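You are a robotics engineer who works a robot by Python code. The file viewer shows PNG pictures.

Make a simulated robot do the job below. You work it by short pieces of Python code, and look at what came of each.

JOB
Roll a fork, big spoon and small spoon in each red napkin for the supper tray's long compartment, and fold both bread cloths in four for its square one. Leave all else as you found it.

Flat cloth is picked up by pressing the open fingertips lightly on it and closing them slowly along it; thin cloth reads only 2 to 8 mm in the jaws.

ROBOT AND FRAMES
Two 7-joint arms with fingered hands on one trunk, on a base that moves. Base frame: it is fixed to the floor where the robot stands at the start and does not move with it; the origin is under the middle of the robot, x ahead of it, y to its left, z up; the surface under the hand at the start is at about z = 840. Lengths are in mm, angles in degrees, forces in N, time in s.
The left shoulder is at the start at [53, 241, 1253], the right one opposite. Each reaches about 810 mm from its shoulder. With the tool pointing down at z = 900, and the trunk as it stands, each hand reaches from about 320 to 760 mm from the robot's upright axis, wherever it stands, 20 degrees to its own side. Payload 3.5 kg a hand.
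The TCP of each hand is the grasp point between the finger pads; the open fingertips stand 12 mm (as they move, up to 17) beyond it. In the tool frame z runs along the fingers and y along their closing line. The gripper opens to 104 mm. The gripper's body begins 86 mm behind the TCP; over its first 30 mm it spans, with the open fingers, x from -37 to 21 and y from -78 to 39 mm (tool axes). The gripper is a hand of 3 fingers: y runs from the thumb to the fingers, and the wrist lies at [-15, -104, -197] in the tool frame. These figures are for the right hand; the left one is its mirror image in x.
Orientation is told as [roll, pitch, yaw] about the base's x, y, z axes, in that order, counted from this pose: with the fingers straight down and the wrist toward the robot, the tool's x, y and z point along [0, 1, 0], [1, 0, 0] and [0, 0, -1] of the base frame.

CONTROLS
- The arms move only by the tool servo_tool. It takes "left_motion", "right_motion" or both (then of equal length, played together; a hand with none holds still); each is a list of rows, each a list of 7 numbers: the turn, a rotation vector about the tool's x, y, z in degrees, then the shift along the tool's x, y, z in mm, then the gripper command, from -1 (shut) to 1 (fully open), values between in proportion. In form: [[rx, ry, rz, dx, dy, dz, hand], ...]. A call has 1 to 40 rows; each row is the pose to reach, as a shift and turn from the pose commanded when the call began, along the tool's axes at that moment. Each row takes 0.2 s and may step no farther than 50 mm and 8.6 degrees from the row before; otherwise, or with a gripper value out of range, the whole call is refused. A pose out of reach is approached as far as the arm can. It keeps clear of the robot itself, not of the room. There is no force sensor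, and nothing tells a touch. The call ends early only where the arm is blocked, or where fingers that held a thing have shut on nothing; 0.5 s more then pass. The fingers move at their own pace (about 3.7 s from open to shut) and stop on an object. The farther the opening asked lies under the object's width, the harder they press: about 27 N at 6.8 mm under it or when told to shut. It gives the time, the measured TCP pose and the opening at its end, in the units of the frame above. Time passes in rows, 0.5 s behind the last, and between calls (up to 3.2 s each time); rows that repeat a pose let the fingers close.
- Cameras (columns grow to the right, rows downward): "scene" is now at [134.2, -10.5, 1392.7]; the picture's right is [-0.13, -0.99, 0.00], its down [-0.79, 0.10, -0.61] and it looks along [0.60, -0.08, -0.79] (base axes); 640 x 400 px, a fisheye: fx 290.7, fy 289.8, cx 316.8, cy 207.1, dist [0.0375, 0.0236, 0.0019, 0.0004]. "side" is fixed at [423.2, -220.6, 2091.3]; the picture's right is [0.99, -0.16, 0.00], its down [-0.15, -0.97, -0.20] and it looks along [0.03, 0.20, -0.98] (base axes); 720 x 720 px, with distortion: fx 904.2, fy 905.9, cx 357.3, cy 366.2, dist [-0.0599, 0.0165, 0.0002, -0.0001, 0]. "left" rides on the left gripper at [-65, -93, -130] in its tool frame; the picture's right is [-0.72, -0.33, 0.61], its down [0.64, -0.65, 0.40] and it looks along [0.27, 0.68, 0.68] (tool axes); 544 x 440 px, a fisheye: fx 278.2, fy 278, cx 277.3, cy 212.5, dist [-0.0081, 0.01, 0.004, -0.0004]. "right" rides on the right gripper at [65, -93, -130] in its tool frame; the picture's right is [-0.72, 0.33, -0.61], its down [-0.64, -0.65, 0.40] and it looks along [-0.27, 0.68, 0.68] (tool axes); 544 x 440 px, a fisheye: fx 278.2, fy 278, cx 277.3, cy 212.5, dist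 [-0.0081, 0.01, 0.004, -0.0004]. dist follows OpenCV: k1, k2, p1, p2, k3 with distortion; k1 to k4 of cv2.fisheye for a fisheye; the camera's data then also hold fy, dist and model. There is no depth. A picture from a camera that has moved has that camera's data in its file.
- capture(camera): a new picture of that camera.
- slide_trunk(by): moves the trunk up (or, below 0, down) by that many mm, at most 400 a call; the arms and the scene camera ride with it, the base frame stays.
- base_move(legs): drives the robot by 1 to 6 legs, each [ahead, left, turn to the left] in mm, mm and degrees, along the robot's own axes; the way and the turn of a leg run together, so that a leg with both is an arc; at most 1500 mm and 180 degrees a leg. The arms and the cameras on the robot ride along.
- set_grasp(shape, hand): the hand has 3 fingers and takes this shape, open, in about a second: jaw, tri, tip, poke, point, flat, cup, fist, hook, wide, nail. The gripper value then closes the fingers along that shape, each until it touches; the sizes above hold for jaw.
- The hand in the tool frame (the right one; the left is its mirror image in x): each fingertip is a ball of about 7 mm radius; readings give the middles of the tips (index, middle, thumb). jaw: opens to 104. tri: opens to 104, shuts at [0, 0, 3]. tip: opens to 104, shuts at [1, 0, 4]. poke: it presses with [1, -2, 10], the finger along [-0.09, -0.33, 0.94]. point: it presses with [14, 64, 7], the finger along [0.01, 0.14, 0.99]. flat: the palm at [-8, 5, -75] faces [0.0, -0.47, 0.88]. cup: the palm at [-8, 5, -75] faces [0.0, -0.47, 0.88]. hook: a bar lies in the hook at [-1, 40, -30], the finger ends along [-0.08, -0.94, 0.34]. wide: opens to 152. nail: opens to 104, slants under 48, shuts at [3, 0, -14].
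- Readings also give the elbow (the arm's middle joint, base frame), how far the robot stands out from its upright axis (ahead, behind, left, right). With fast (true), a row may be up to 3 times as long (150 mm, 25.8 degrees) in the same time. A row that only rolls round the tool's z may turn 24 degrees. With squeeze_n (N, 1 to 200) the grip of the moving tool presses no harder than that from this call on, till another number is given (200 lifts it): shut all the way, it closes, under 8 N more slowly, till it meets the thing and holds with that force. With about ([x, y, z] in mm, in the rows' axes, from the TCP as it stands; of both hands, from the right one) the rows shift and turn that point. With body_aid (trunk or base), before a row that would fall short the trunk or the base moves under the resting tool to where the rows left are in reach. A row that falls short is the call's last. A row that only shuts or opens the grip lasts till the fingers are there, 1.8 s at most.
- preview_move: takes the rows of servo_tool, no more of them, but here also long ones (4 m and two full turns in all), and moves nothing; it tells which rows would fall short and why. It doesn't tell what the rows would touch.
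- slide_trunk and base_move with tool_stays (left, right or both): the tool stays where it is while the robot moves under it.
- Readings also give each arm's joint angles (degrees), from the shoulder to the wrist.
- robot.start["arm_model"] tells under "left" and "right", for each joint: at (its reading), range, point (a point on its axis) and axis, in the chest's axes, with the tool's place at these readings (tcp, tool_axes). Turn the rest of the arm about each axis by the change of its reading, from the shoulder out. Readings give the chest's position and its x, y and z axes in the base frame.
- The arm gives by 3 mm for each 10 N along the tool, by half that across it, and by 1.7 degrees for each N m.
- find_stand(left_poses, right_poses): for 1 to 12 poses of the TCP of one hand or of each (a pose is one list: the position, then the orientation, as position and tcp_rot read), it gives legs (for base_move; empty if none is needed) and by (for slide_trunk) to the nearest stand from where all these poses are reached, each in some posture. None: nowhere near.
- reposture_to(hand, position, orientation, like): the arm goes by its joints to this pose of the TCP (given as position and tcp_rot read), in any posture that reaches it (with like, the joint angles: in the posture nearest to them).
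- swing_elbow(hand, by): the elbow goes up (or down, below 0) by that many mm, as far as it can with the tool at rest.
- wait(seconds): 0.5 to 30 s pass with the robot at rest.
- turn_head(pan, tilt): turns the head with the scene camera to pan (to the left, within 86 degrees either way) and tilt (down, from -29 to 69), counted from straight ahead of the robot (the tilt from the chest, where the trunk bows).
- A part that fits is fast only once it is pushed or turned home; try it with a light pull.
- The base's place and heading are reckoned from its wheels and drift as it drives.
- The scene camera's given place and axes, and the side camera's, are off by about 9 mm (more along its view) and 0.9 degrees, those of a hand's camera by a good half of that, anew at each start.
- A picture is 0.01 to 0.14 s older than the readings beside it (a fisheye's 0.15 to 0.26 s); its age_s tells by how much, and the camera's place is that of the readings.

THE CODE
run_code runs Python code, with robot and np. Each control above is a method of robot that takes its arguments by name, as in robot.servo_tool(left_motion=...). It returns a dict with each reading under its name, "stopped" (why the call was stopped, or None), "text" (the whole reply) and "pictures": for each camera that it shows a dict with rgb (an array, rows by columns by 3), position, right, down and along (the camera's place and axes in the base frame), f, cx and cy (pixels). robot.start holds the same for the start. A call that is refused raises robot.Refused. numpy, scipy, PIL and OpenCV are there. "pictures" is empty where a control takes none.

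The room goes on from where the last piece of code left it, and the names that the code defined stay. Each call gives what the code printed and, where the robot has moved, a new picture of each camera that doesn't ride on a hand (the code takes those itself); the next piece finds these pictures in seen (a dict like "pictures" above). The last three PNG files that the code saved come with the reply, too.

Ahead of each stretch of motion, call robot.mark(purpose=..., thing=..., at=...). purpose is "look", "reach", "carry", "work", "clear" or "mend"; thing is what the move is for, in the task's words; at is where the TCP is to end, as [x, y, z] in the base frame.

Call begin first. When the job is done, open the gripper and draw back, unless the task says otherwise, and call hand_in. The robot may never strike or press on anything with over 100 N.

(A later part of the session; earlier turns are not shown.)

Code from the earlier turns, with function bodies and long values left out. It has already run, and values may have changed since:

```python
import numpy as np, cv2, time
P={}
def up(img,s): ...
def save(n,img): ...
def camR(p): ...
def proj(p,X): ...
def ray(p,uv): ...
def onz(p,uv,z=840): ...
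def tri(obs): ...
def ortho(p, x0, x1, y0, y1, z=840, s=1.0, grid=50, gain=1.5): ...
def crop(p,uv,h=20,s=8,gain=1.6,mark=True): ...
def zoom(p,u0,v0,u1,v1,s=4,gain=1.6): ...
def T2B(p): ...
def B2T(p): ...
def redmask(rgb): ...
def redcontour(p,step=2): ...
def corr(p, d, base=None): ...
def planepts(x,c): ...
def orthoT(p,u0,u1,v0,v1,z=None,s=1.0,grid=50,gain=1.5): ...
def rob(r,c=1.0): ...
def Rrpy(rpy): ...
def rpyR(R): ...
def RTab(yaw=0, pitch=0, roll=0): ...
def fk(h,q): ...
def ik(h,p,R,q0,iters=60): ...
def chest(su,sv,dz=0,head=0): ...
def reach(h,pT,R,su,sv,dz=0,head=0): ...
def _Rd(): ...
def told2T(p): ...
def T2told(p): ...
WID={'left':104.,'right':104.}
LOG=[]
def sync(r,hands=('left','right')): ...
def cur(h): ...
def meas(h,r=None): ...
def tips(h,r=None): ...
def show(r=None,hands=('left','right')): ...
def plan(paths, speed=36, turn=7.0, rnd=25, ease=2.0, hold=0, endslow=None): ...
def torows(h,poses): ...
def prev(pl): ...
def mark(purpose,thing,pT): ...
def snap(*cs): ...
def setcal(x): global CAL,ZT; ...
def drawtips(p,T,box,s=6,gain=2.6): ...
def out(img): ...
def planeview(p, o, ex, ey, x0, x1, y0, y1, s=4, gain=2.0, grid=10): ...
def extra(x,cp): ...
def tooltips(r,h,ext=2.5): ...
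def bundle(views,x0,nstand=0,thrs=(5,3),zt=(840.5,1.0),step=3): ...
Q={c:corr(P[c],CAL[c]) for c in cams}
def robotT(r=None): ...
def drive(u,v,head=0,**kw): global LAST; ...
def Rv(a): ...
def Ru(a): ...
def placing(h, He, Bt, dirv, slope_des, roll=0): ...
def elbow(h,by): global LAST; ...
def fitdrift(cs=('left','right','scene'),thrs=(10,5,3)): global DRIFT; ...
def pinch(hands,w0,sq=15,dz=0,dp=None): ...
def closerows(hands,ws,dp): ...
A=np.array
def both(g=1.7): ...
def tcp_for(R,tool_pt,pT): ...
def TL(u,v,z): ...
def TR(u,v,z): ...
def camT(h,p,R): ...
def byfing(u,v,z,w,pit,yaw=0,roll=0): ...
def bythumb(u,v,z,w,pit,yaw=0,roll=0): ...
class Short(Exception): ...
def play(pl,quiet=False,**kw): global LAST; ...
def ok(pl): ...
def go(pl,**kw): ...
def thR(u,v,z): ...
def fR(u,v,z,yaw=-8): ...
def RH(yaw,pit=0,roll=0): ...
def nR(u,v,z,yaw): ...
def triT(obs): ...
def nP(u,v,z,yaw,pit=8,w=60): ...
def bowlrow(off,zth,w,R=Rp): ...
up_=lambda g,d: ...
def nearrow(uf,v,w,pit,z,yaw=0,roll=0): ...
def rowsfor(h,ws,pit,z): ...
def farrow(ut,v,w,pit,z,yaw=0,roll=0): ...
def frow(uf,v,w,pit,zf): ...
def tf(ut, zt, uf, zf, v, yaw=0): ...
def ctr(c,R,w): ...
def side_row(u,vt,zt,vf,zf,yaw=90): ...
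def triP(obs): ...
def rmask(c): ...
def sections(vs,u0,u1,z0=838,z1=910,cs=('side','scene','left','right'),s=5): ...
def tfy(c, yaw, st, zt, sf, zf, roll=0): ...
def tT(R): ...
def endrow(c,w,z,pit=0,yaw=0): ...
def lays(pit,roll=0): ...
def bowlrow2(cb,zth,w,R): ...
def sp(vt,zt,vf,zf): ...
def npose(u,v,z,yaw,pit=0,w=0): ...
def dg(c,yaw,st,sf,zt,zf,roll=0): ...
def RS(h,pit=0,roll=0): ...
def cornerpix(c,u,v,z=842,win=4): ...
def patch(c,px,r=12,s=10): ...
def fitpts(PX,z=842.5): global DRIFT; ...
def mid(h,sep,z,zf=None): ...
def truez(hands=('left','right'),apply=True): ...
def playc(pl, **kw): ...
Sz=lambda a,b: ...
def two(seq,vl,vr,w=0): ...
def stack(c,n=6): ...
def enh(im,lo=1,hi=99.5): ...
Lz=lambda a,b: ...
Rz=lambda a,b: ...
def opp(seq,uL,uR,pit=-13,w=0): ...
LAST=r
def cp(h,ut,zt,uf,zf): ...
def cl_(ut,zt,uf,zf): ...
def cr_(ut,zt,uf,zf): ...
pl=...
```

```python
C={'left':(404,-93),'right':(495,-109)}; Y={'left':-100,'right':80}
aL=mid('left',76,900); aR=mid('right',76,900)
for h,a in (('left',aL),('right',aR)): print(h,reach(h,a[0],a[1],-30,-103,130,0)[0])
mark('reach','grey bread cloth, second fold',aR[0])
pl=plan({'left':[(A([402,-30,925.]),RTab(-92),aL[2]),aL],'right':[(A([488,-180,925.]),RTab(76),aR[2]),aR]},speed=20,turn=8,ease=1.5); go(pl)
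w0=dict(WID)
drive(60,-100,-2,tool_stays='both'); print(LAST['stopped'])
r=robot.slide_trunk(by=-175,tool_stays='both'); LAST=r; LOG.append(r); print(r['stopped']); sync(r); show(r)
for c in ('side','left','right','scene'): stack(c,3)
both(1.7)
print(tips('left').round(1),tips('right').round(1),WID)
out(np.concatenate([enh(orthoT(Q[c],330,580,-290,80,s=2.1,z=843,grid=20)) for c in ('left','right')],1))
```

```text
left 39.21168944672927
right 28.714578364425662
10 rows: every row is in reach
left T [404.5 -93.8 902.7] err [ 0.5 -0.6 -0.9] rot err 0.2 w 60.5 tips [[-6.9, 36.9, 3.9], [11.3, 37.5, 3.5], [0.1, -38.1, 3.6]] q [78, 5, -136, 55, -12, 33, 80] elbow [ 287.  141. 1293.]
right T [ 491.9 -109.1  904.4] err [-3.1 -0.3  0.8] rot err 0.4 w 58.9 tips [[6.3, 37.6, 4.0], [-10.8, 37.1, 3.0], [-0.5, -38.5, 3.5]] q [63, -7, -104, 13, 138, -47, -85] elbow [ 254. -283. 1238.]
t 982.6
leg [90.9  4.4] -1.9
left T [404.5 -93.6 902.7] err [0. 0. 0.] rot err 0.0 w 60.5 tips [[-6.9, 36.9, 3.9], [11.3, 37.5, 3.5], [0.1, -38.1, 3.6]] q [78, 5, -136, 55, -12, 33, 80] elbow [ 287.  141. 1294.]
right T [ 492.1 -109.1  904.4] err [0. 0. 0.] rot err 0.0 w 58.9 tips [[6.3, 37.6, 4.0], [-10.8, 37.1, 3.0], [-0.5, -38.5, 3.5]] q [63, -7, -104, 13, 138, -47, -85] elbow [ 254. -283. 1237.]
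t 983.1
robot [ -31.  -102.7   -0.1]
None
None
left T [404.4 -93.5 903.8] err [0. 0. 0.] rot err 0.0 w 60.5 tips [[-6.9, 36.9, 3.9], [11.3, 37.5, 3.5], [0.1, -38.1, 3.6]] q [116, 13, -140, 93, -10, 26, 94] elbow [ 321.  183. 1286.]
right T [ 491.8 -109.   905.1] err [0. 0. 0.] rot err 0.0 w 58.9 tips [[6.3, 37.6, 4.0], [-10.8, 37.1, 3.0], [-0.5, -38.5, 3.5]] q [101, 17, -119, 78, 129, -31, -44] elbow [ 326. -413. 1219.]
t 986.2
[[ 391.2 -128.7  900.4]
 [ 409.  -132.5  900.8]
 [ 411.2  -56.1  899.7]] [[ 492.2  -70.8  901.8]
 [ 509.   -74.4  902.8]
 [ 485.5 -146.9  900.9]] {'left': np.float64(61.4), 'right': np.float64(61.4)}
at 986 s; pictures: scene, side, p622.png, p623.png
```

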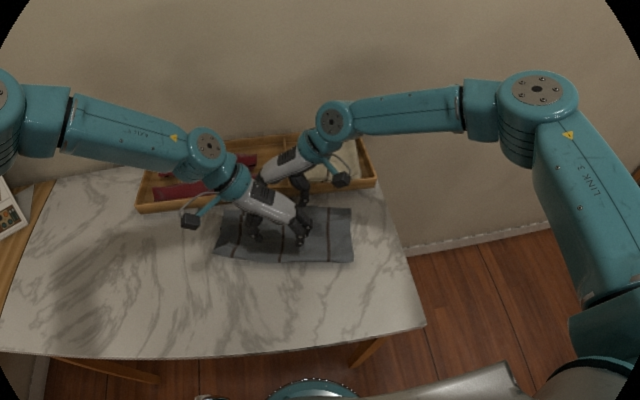

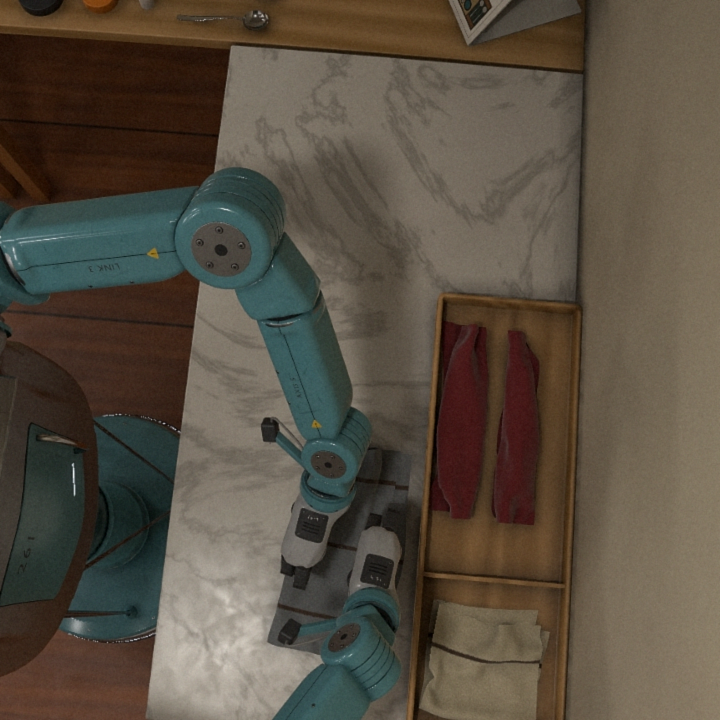

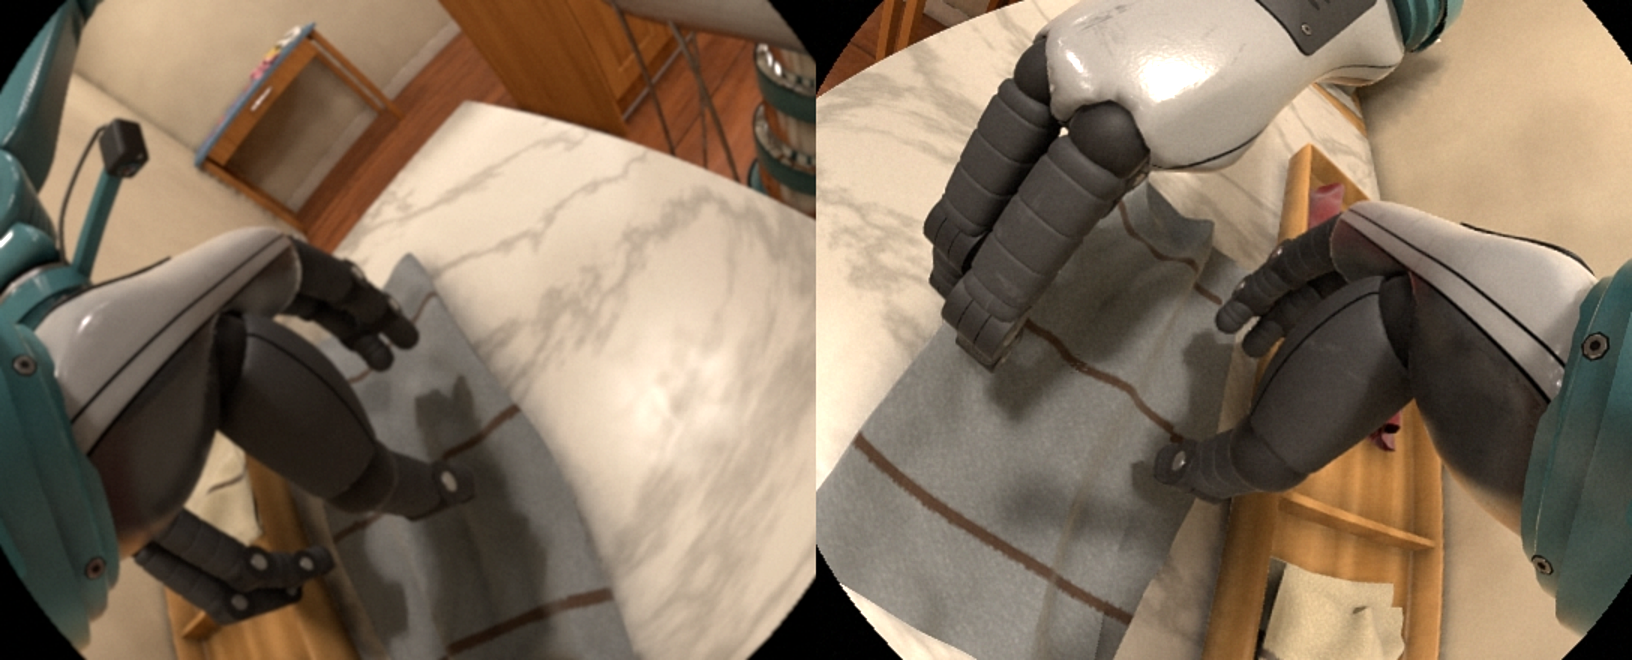

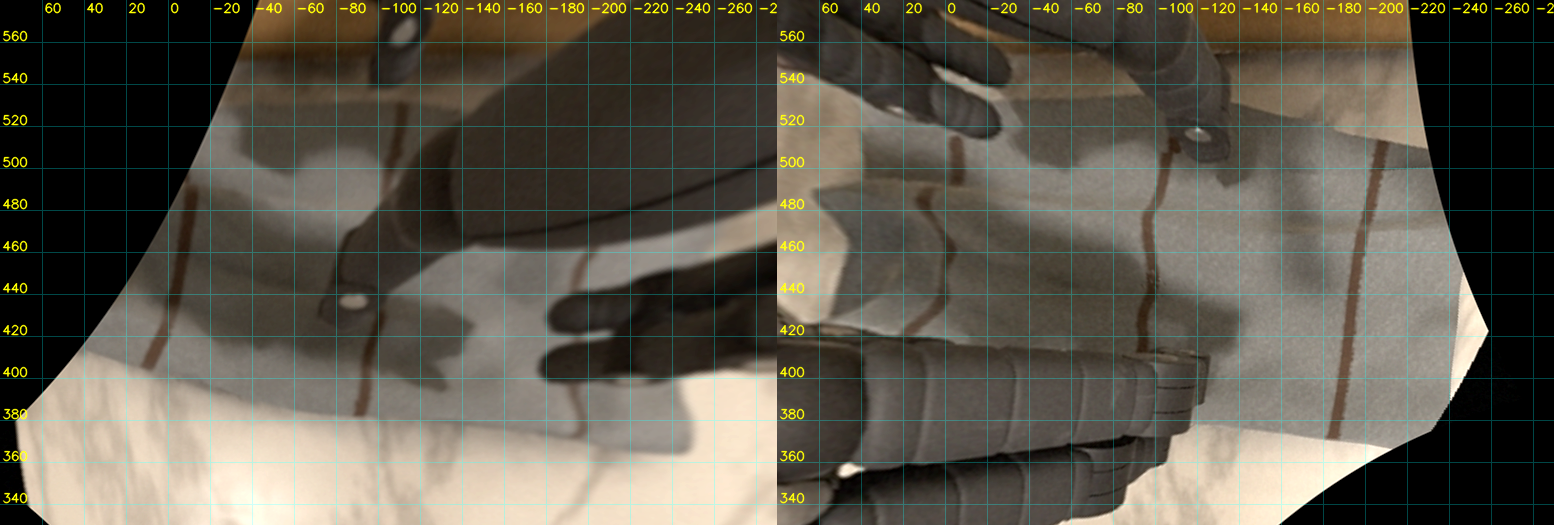

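```python
print(LOG[-2]['text'][-400:])
truez()
mark('work','grey bread cloth, second fold',mid('right',15,848)[0])
pl=plan({h:[mid(h,76,862),mid(h,76,853),mid(h,76,846.8,846.4)] for h in C},speed=[14,7,3.5],ease=0.8)
for h in C: pl[h]+=[mid(h,76-3.6*k,846.8,846.4) for k in (1,1,2,2,3,3,4,4,5,5,6,6,7,7)]
if ok(pl): playc(pl,squeeze_n=27)
print(tips('left').round(1),tips('right').round(1),WID)
snap('side','scene','left','right'); both(1.6)
out(enh(orthoT(Q['side'],320,560,-320,90,s=2.8,z=842,grid=20)))
out(enh(zoom(P['scene'],190,180,380,280,s=7,gain=1.3)))
```

```text
t angles: [62.9, -6.7, -103.6, 13.0, 137.8, -47.4, -85.2]
right_elbow: [166.0, -336.0, 1237.0]
trunk travel left (down, up): [-480.0, 274.0]
robot x, y, heading: [-60.7, -86.0, -15.6]
stands out: [560.0, 240.0, 320.0, 300.0]
chest position: [-52.7, -90.5, 1386.3]
chest axes: [[0.9628, -0.2688, -0.0284], [0.2689, 0.9632, 0.0], [0.0273, -0.0076, 0.9996]]
head pan, tilt: [-7.3, 52.5]
cut short: leg 1
left true-mine [-1.29 -1.7  -0.55]
right true-mine [-0.78 -0.84 -0.17]
21 rows: every row is in reach
left T [404.  -93.4 851.8] err [ 0.  -0.1  1.6] rot err 0.1 w 18.0 tips [[-5.2, 14.1, 2.7], [11.4, 16.3, 2.8], [-0.8, -12.2, 1.6]] q [107, 13, -138, 89, -16, 23, 95] elbow [ 330.  182. 1240.]
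right T [ 495.6 -108.   852.8] err [0.5 0.8 2.6] rot err 0.3 w 38.8 tips [[6.1, 25.6, 3.8], [-10.6, 25.0, 4.0], [0.0, -27.9, 3.5]] q [94, 15, -118, 71, 127, -30, -47] elbow [ 327. -401. 1179.]
t 995.0
[[ 396.4 -106.4  849.2]
 [ 412.3 -111.4  849.2]
 [ 405.3  -81.2  850.1]] [[ 494.1  -81.7  849.2]
 [ 510.4  -85.2  849.1]
 [ 490.7 -135.4  849. ]] {'left': np.float64(36.20157477874086), 'right': np.float64(36.20157477874086)}
at 995 s; pictures: scene, side, p624.png, p625.png, p626.png
```

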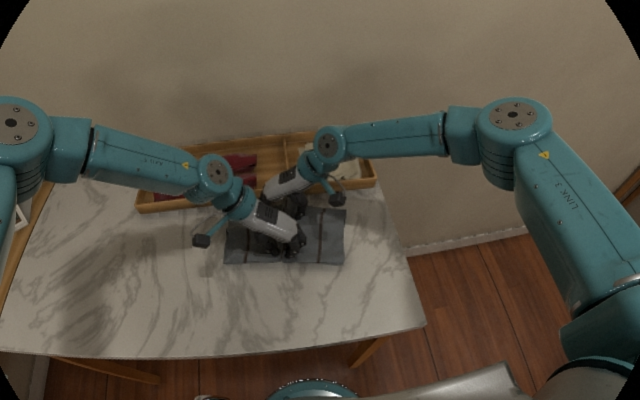

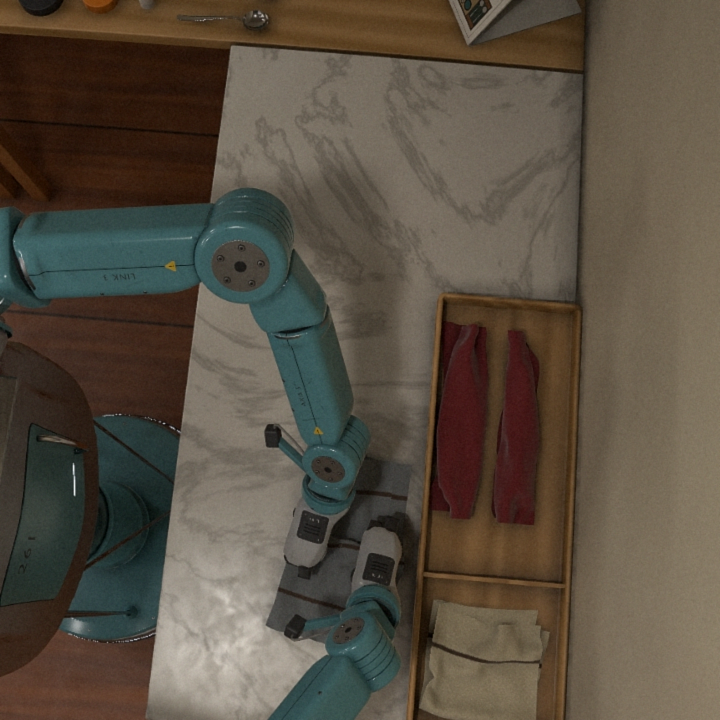

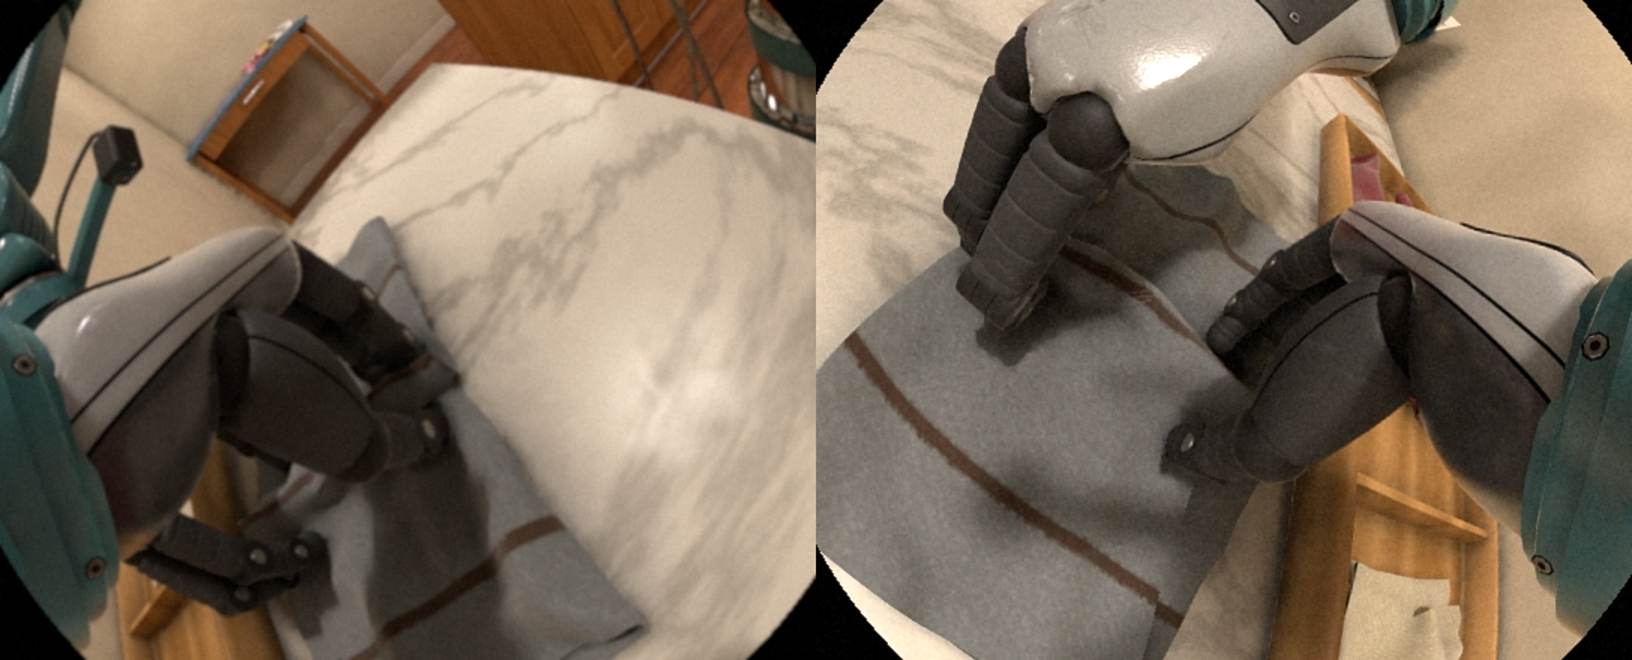

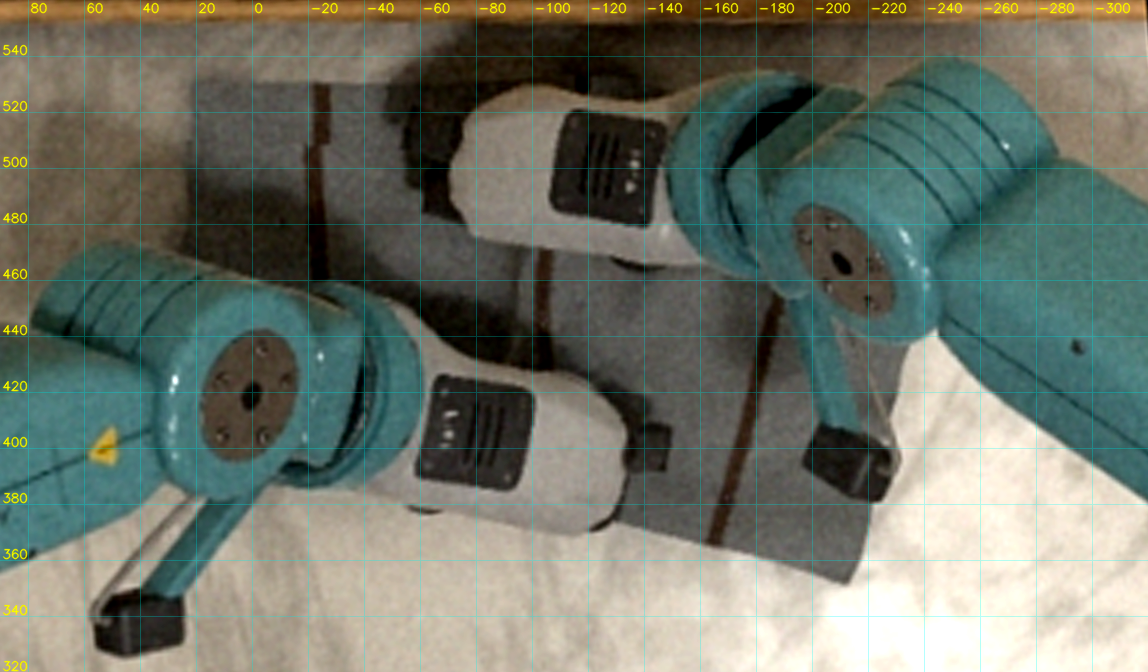

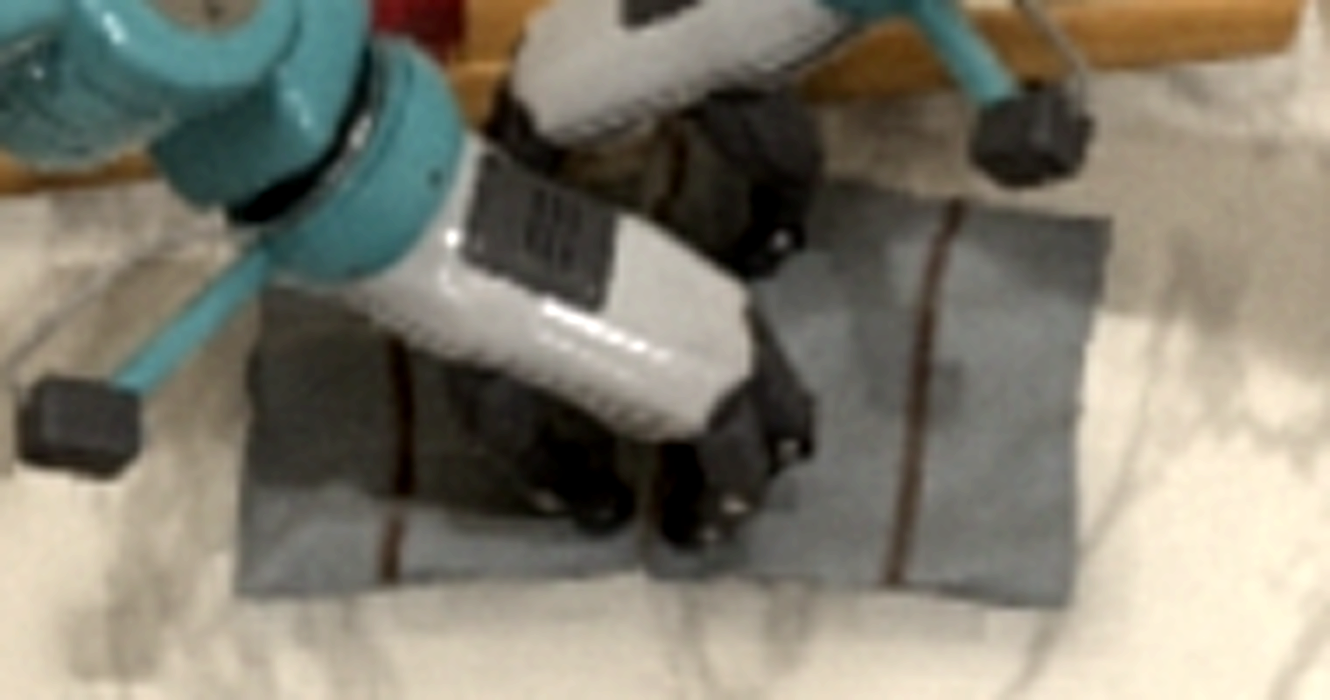

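```python
pl={h:[mid(h,50.8-3.6*k,847.2,846.8) for k in (1,1,2,2,3,3,4,5,6,7,8)] for h in C}
for h in C: pl[h]+=[(pl[h][-1][0]+[0,0,0.5],pl[h][-1][1],0)]*4
playc(pl,squeeze_n=27)
print(tips('left').round(1),tips('right').round(1))
mark('carry','grey bread cloth',(505,-92,1025))
pl=plan({'left':[(A([404,-93,875.]),RTab(-100),0),(A([406,-93,945.]),RTab(-97,-3),0),(A([413,-90,1025.]),RTab(-88,-10),0)],
         'right':[(A([495,-109,875.]),RTab(80),0),(A([497,-104,945.]),RTab(83,-3),0),(A([505,-87,1025.]),RTab(92,-10),0)]},speed=[7,15,20],ease=1.5); go(pl)
snap('side','scene','left','right'); both(1.6)
out(enh(zoom(P['scene'],190,120,380,280,s=6,gain=1.3)))
```

```text
left T [404.7 -93.5 851.7] err [ 0.8 -0.3  0.6] rot err 0.4 w 4.7 tips [[-12.9, 7.3, 2.1], [10.4, 8.4, 2.9], [0.8, -3.3, 0.1]] q [107, 13, -138, 89, -16, 23, 94] elbow [ 330.  185. 1238.]
right T [ 494.9 -109.   852.1] err [-0.1 -0.2  1. ] rot err 0.3 w 7.1 tips [[7.8, 10.2, 3.1], [-10.2, 7.4, 2.3], [1.7, -1.7, -0.2]] q [93, 16, -118, 72, 127, -30, -48] elbow [ 327. -404. 1177.]
t 999.9
[[ 390.7  -98.5  849.7]
 [ 413.5 -103.6  849. ]
 [ 406.1  -90.4  851.5]] [[ 489.   -97.5  849.2]
 [ 506.3 -103.5  850. ]
 [ 492.9 -110.4  852.3]]
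14 rows: every row is in reach
left T [ 413.7  -90.2 1024.8] err [ 0.7 -0.2 -0.2] rot err 0.2 w 1.6 tips [[-12.8, 3.8, 2.5], [11.8, 9.7, 3.8], [1.8, 0.0, 0.7]] q [140, 14, -142, 110, -9, 13, 110] elbow [ 263.  193. 1396.]
right T [ 505.1  -86.6 1025.4] err [0.1 0.4 0.4] rot err 0.1 w 4.0 tips [[5.5, 12.5, 3.7], [-11.4, 5.9, 1.6], [0.5, -0.6, 0.4]] q [113, 16, -112, 79, 128, -42, -48] elbow [ 320. -406. 1279.]
t 1003.2
at 1004 s; pictures: scene, side, p627.png, p628.png
```

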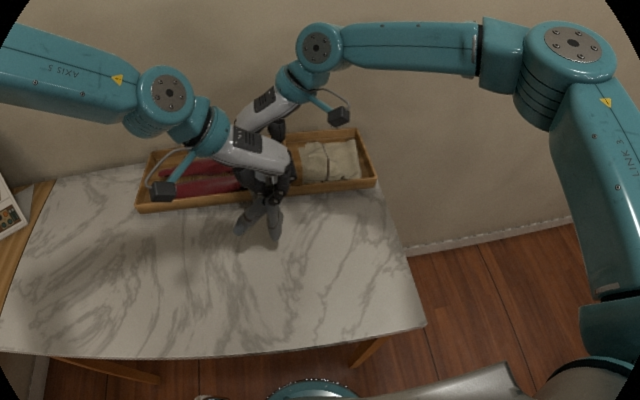

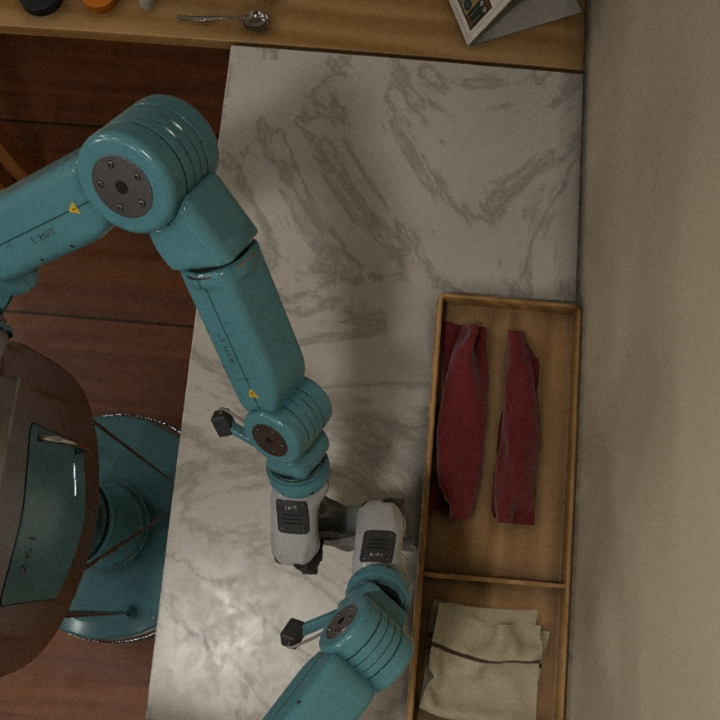

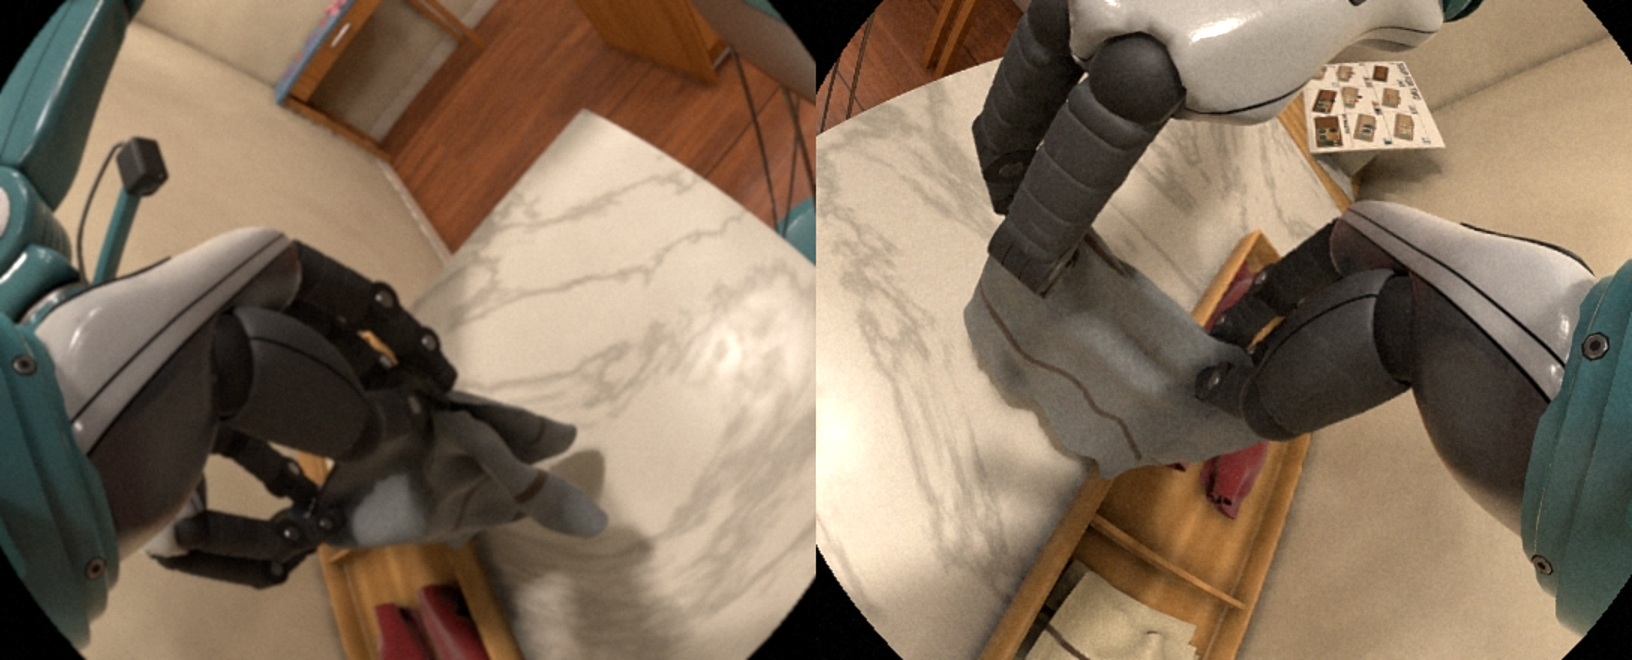

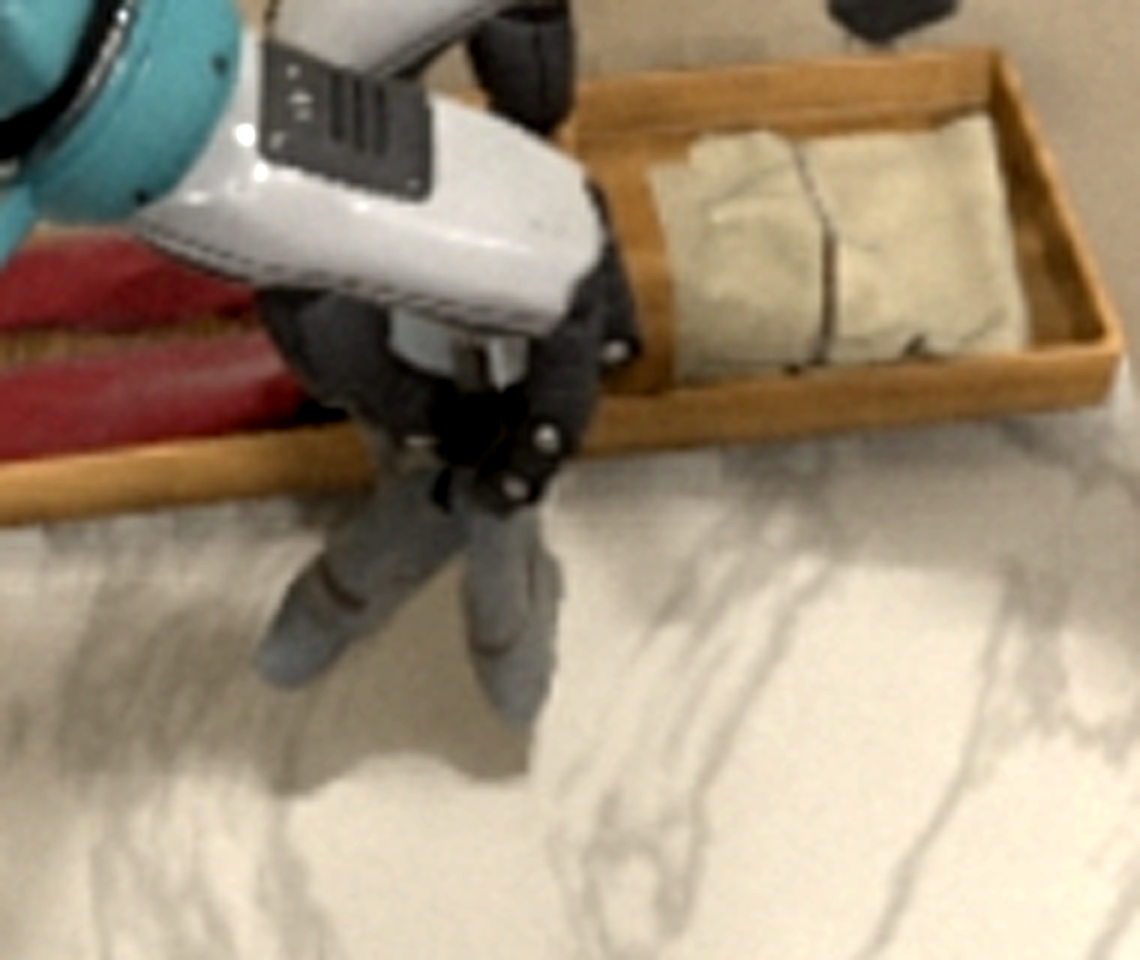

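```python
drive(60,-100,-2); print(LAST['stopped'], LAST['text'][-60:])
WID['left']=0; WID['right']=0
snap('side','scene','left','right')
out(np.concatenate([orthoT(Q[c],480,790,-360,-20,s=2.2,z=872,grid=20) for c in ('side','right')],1))
both(1.6)
seq=[(-92,1022),(-98,990),(-165,984),(-215,947),(-248,910),(-264,890)]
pl=plan(opp(seq,600,692),speed=[22,14,18,18,15,9],ease=1.5)
print(prev(pl)['text'][:1200])
```

```text
leg [90.9  4.4] -1.9
left T [ 505.  -102.9 1024.1] err [0. 0. 0.] rot err 0.0 w 1.6 tips [[-12.8, 3.8, 2.5], [11.8, 9.7, 3.8], [1.8, 0.0, 0.7]] q [140, 14, -142, 110, -9, 13, 110] elbow [ 364.  186. 1395.]
right T [ 596.5 -102.5 1024.3] err [0. 0. 0.] rot err 0.0 w 4.0 tips [[5.5, 12.5, 3.7], [-11.4, 5.9, 1.6], [0.5, -0.6, 0.4]] q [113, 16, -112, 79, 128, -42, -48] elbow [ 400. -415. 1278.]
t 1005.2
robot [  56.4 -100.5   -2.3]
None 01], [0.1182, -0.0375, 0.9923]]
head pan, tilt: [-7.3, 52.5]
22 rows: every row is in reach
left fingertips at the last pose, as now bent (base frame): [[491.0, -410.0, 886.0], [512.0, -422.0, 889.0], [506.0, -409.0, 890.0]]
right fingertips at the last pose, as now bent (base frame): [[591.0, -421.0, 886.0], [606.0, -431.0, 892.0], [591.0, -434.0, 891.0]]
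every row is in reach
left fingertips at the last pose, as now bent (base frame): [[491.0, -410.0, 886.0], [512.0, -422.0, 889.0], [506.0, -409.0, 890.0]]
right fingertips at the last pose, as now bent (base frame): [[591.0, -421.0, 886.0], [606.0, -431.0, 892.0], [591.0, -434.0, 891.0]]
at 1007 s; pictures: scene, side, p629.png, p630.png
```

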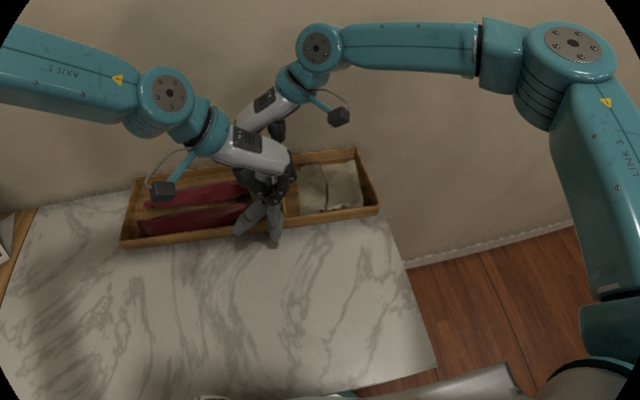

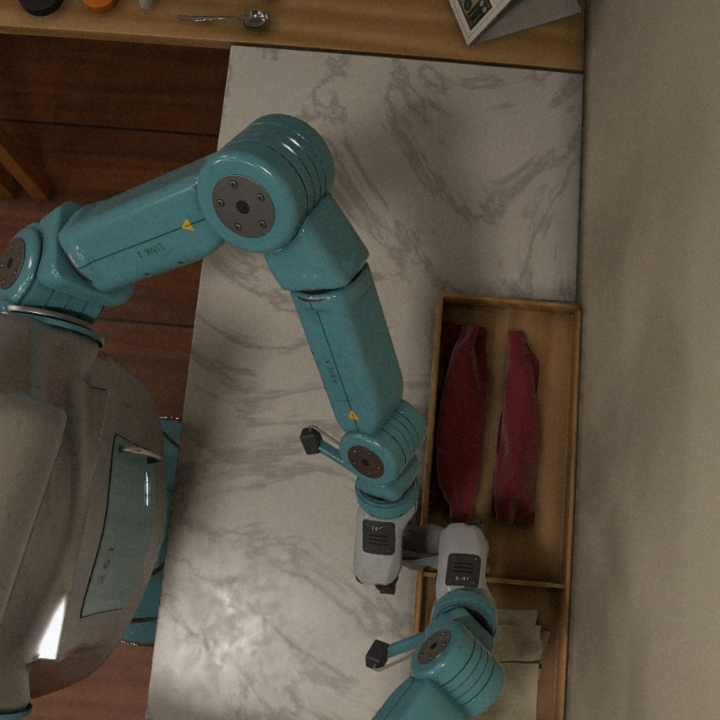

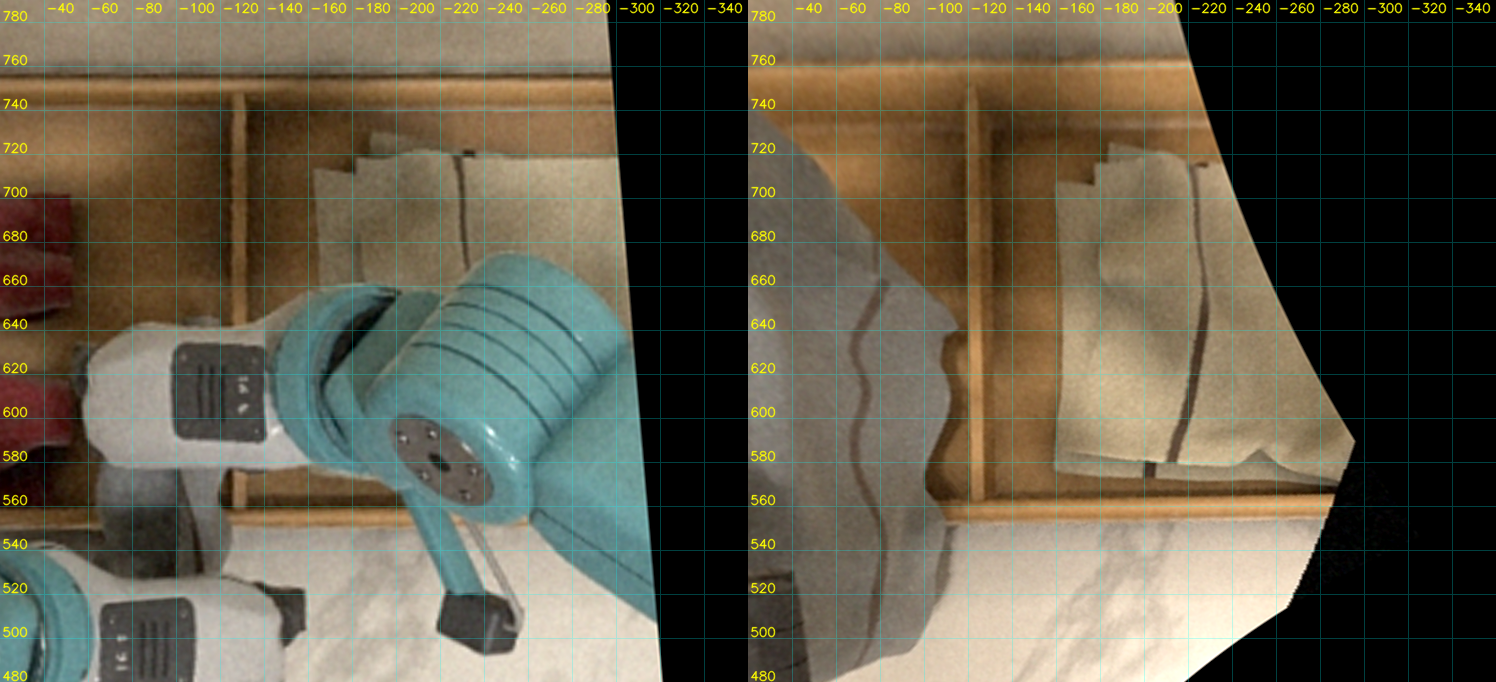

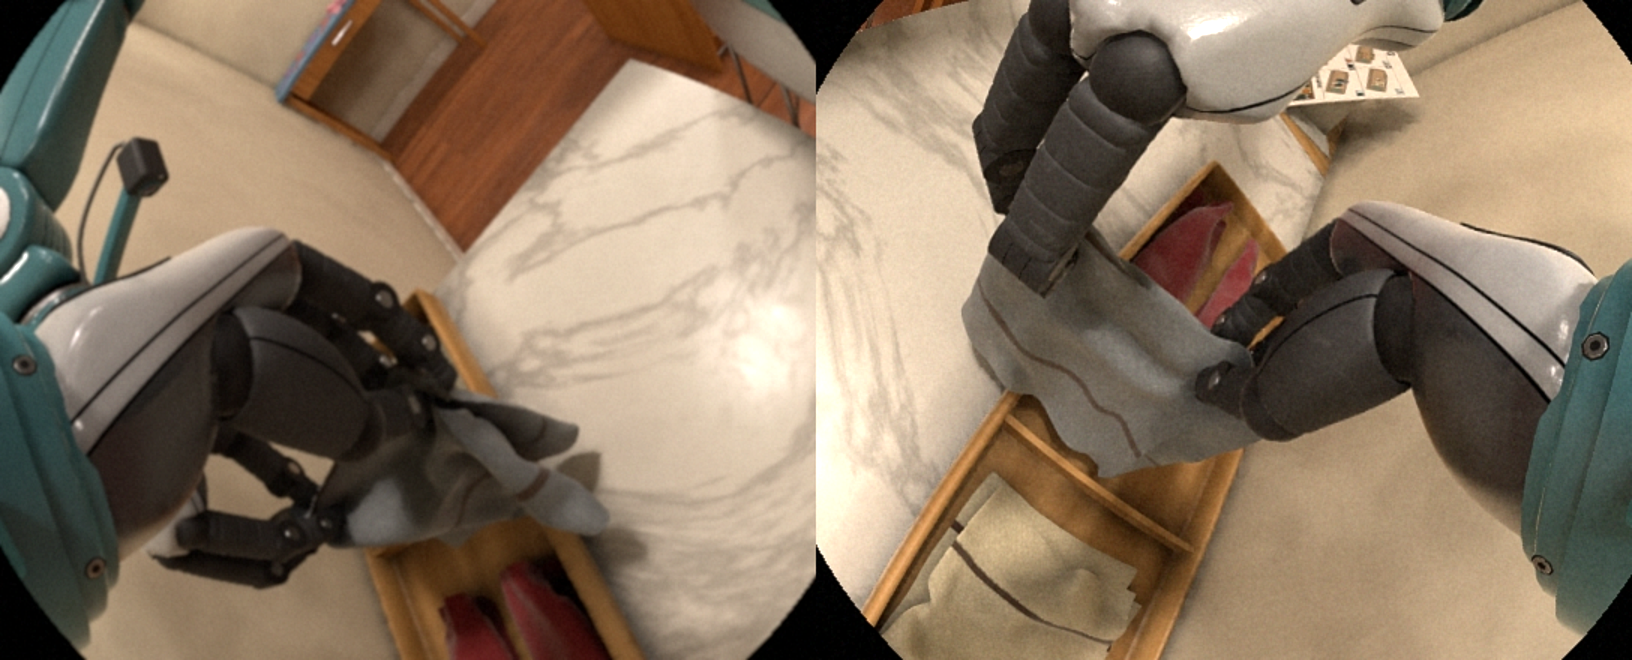

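```python
seq=[(-92,1020),(-96,990),(-165,984),(-212,950),(-244,915),(-260,895)]
pl=plan(opp(seq,600,692),speed=[22,14,18,18,15,9],ease=1.5)
mark('carry','grey bread cloth',(692,-260,895))
go(pl,squeeze_n=27)
snap('side','scene','left','right'); both(1.8)
out(np.concatenate([enh(orthoT(Q[c],530,780,-340,-100,s=2.2,z=860,grid=20)) for c in ('side','left','right')],1))
```

```text
22 rows: every row is in reach
left T [ 599.9 -260.2  895.3] err [-0.1 -0.2  0.3] rot err 0.3 w 0.9 tips [[-12.8, 3.8, 2.5], [11.3, 9.5, 3.6], [2.8, -1.0, 0.5]] q [95, -7, -115, 56, -64, 30, 139] elbow [ 425.   64. 1187.]
right T [ 691.3 -260.1  895.6] err [-0.7 -0.1  0.6] rot err 0.2 w 4.0 tips [[5.5, 12.5, 3.7], [-11.4, 5.9, 1.6], [0.5, -0.6, 0.4]] q [90, 20, -103, 42, 134, -55, -91] elbow [ 400. -432. 1164.]
t 1011.6
at 1012 s; pictures: scene, side, p631.png, p632.png
```

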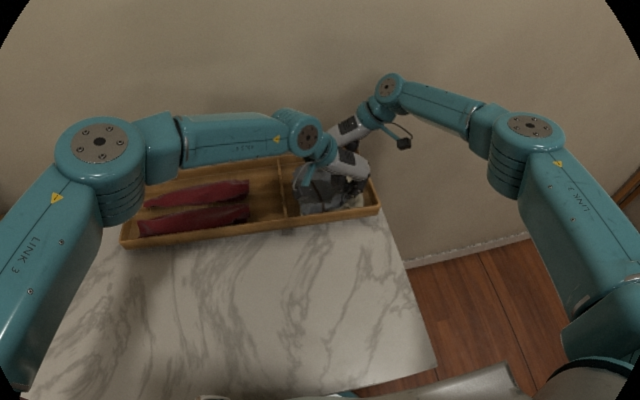

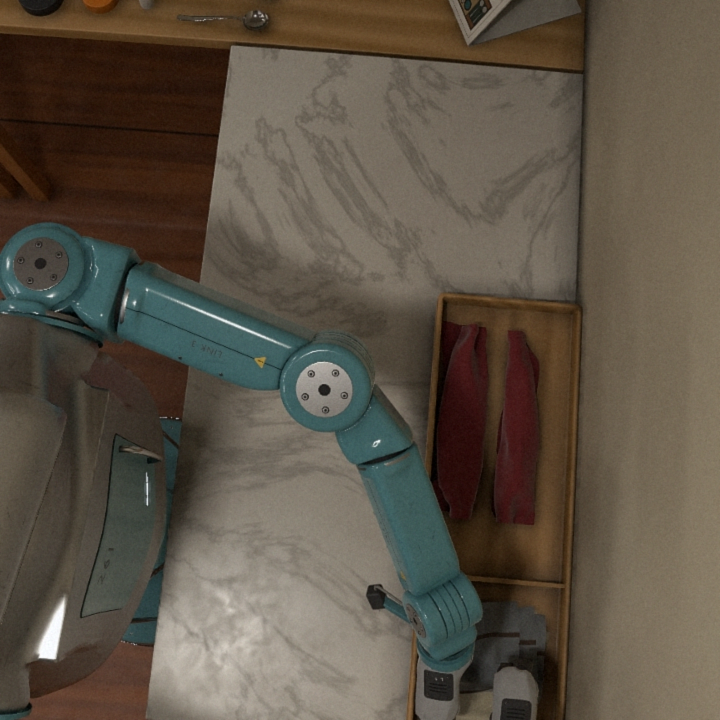

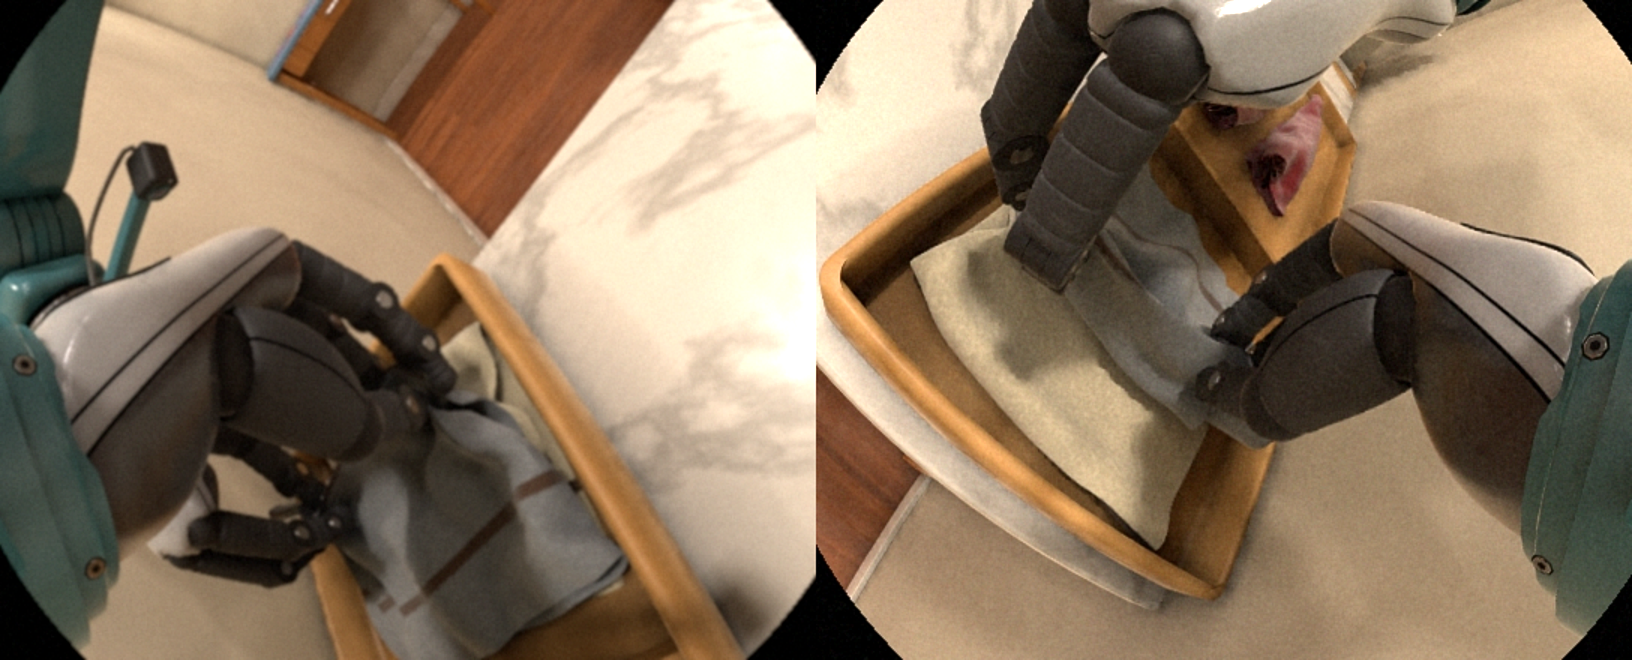

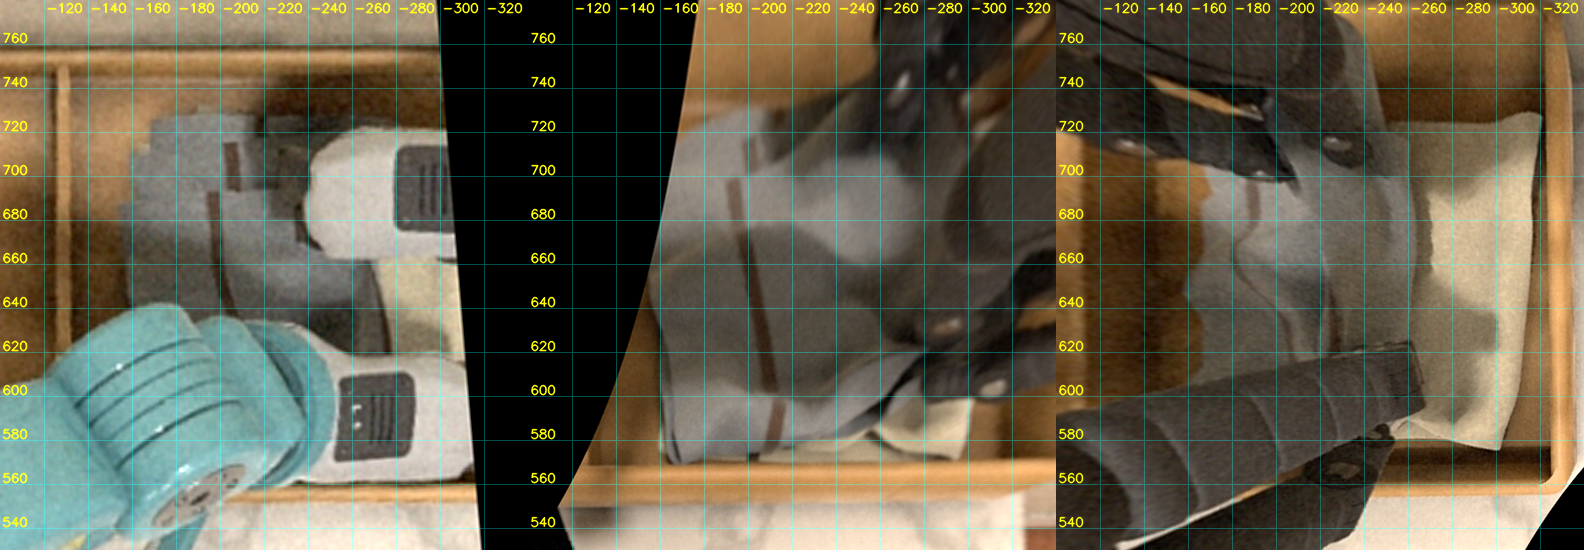

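```python
pl=plan(opp([(-278,874)],599,692),speed=7,ease=1.0)
go(pl,squeeze_n=27)
mark('clear','grey bread cloth',(670,-262,950))
a=opp([(-279,880)],599,692,w=26); b=opp([(-279,910)],598,690,w=30); c=opp([(-262,955)],575,672,w=34)
pl=plan({h:a[h]+b[h]+c[h] for h in a},speed=[6,12,20],ease=1.2); go(pl)
for c in ('side','left','right','scene'): stack(c,4)
both(1.8)
out(np.concatenate([enh(orthoT(Q[c],530,780,-340,-100,s=2.2,z=864,grid=20)) for c in ('side','left','right')],1))
out(np.concatenate([enh(zoom(P['left'],230,230,440,440,s=4,gain=1.5)),enh(zoom(P['right'],70,130,280,340,s=4,gain=1.5))],1))
```

```text
5 rows: every row is in reach
left T [ 599.  -277.7  874.8] err [0.  0.3 0.8] rot err 0.2 w 0.9 tips [[-12.8, 3.8, 2.5], [11.3, 9.5, 3.6], [2.8, -1.0, 0.5]] q [87, -10, -107, 48, -73, 35, 138] elbow [ 414.   45. 1152.]
right T [ 691.3 -277.6  875.2] err [-0.7  0.4  1.2] rot err 0.2 w 4.0 tips [[5.5, 12.5, 3.7], [-11.4, 5.9, 1.6], [0.5, -0.6, 0.4]] q [86, 19, -102, 38, 135, -56, -96] elbow [ 398. -429. 1150.]
t 1013.0
11 rows: every row is in reach
left T [ 574.6 -261.7  955.9] err [-0.4  0.3  0.9] rot err 0.3 w 32.5 tips [[-5.7, 23.8, 3.8], [12.0, 24.4, 4.9], [0.1, -24.5, 3.4]] q [93, 0, -95, 70, -91, 44, 157] elbow [ 431.   98. 1184.]
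right T [ 671.4 -261.7  956.3] err [-0.6  0.3  1.3] rot err 0.2 w 32.9 tips [[5.4, 24.1, 4.2], [-11.4, 23.9, 4.2], [-0.3, -23.9, 2.1]] q [98, 28, -104, 60, 131, -54, -80] elbow [ 388. -472. 1204.]
t 1015.9
at 1016 s; pictures: scene, side, p633.png, p634.png, p635.png
```

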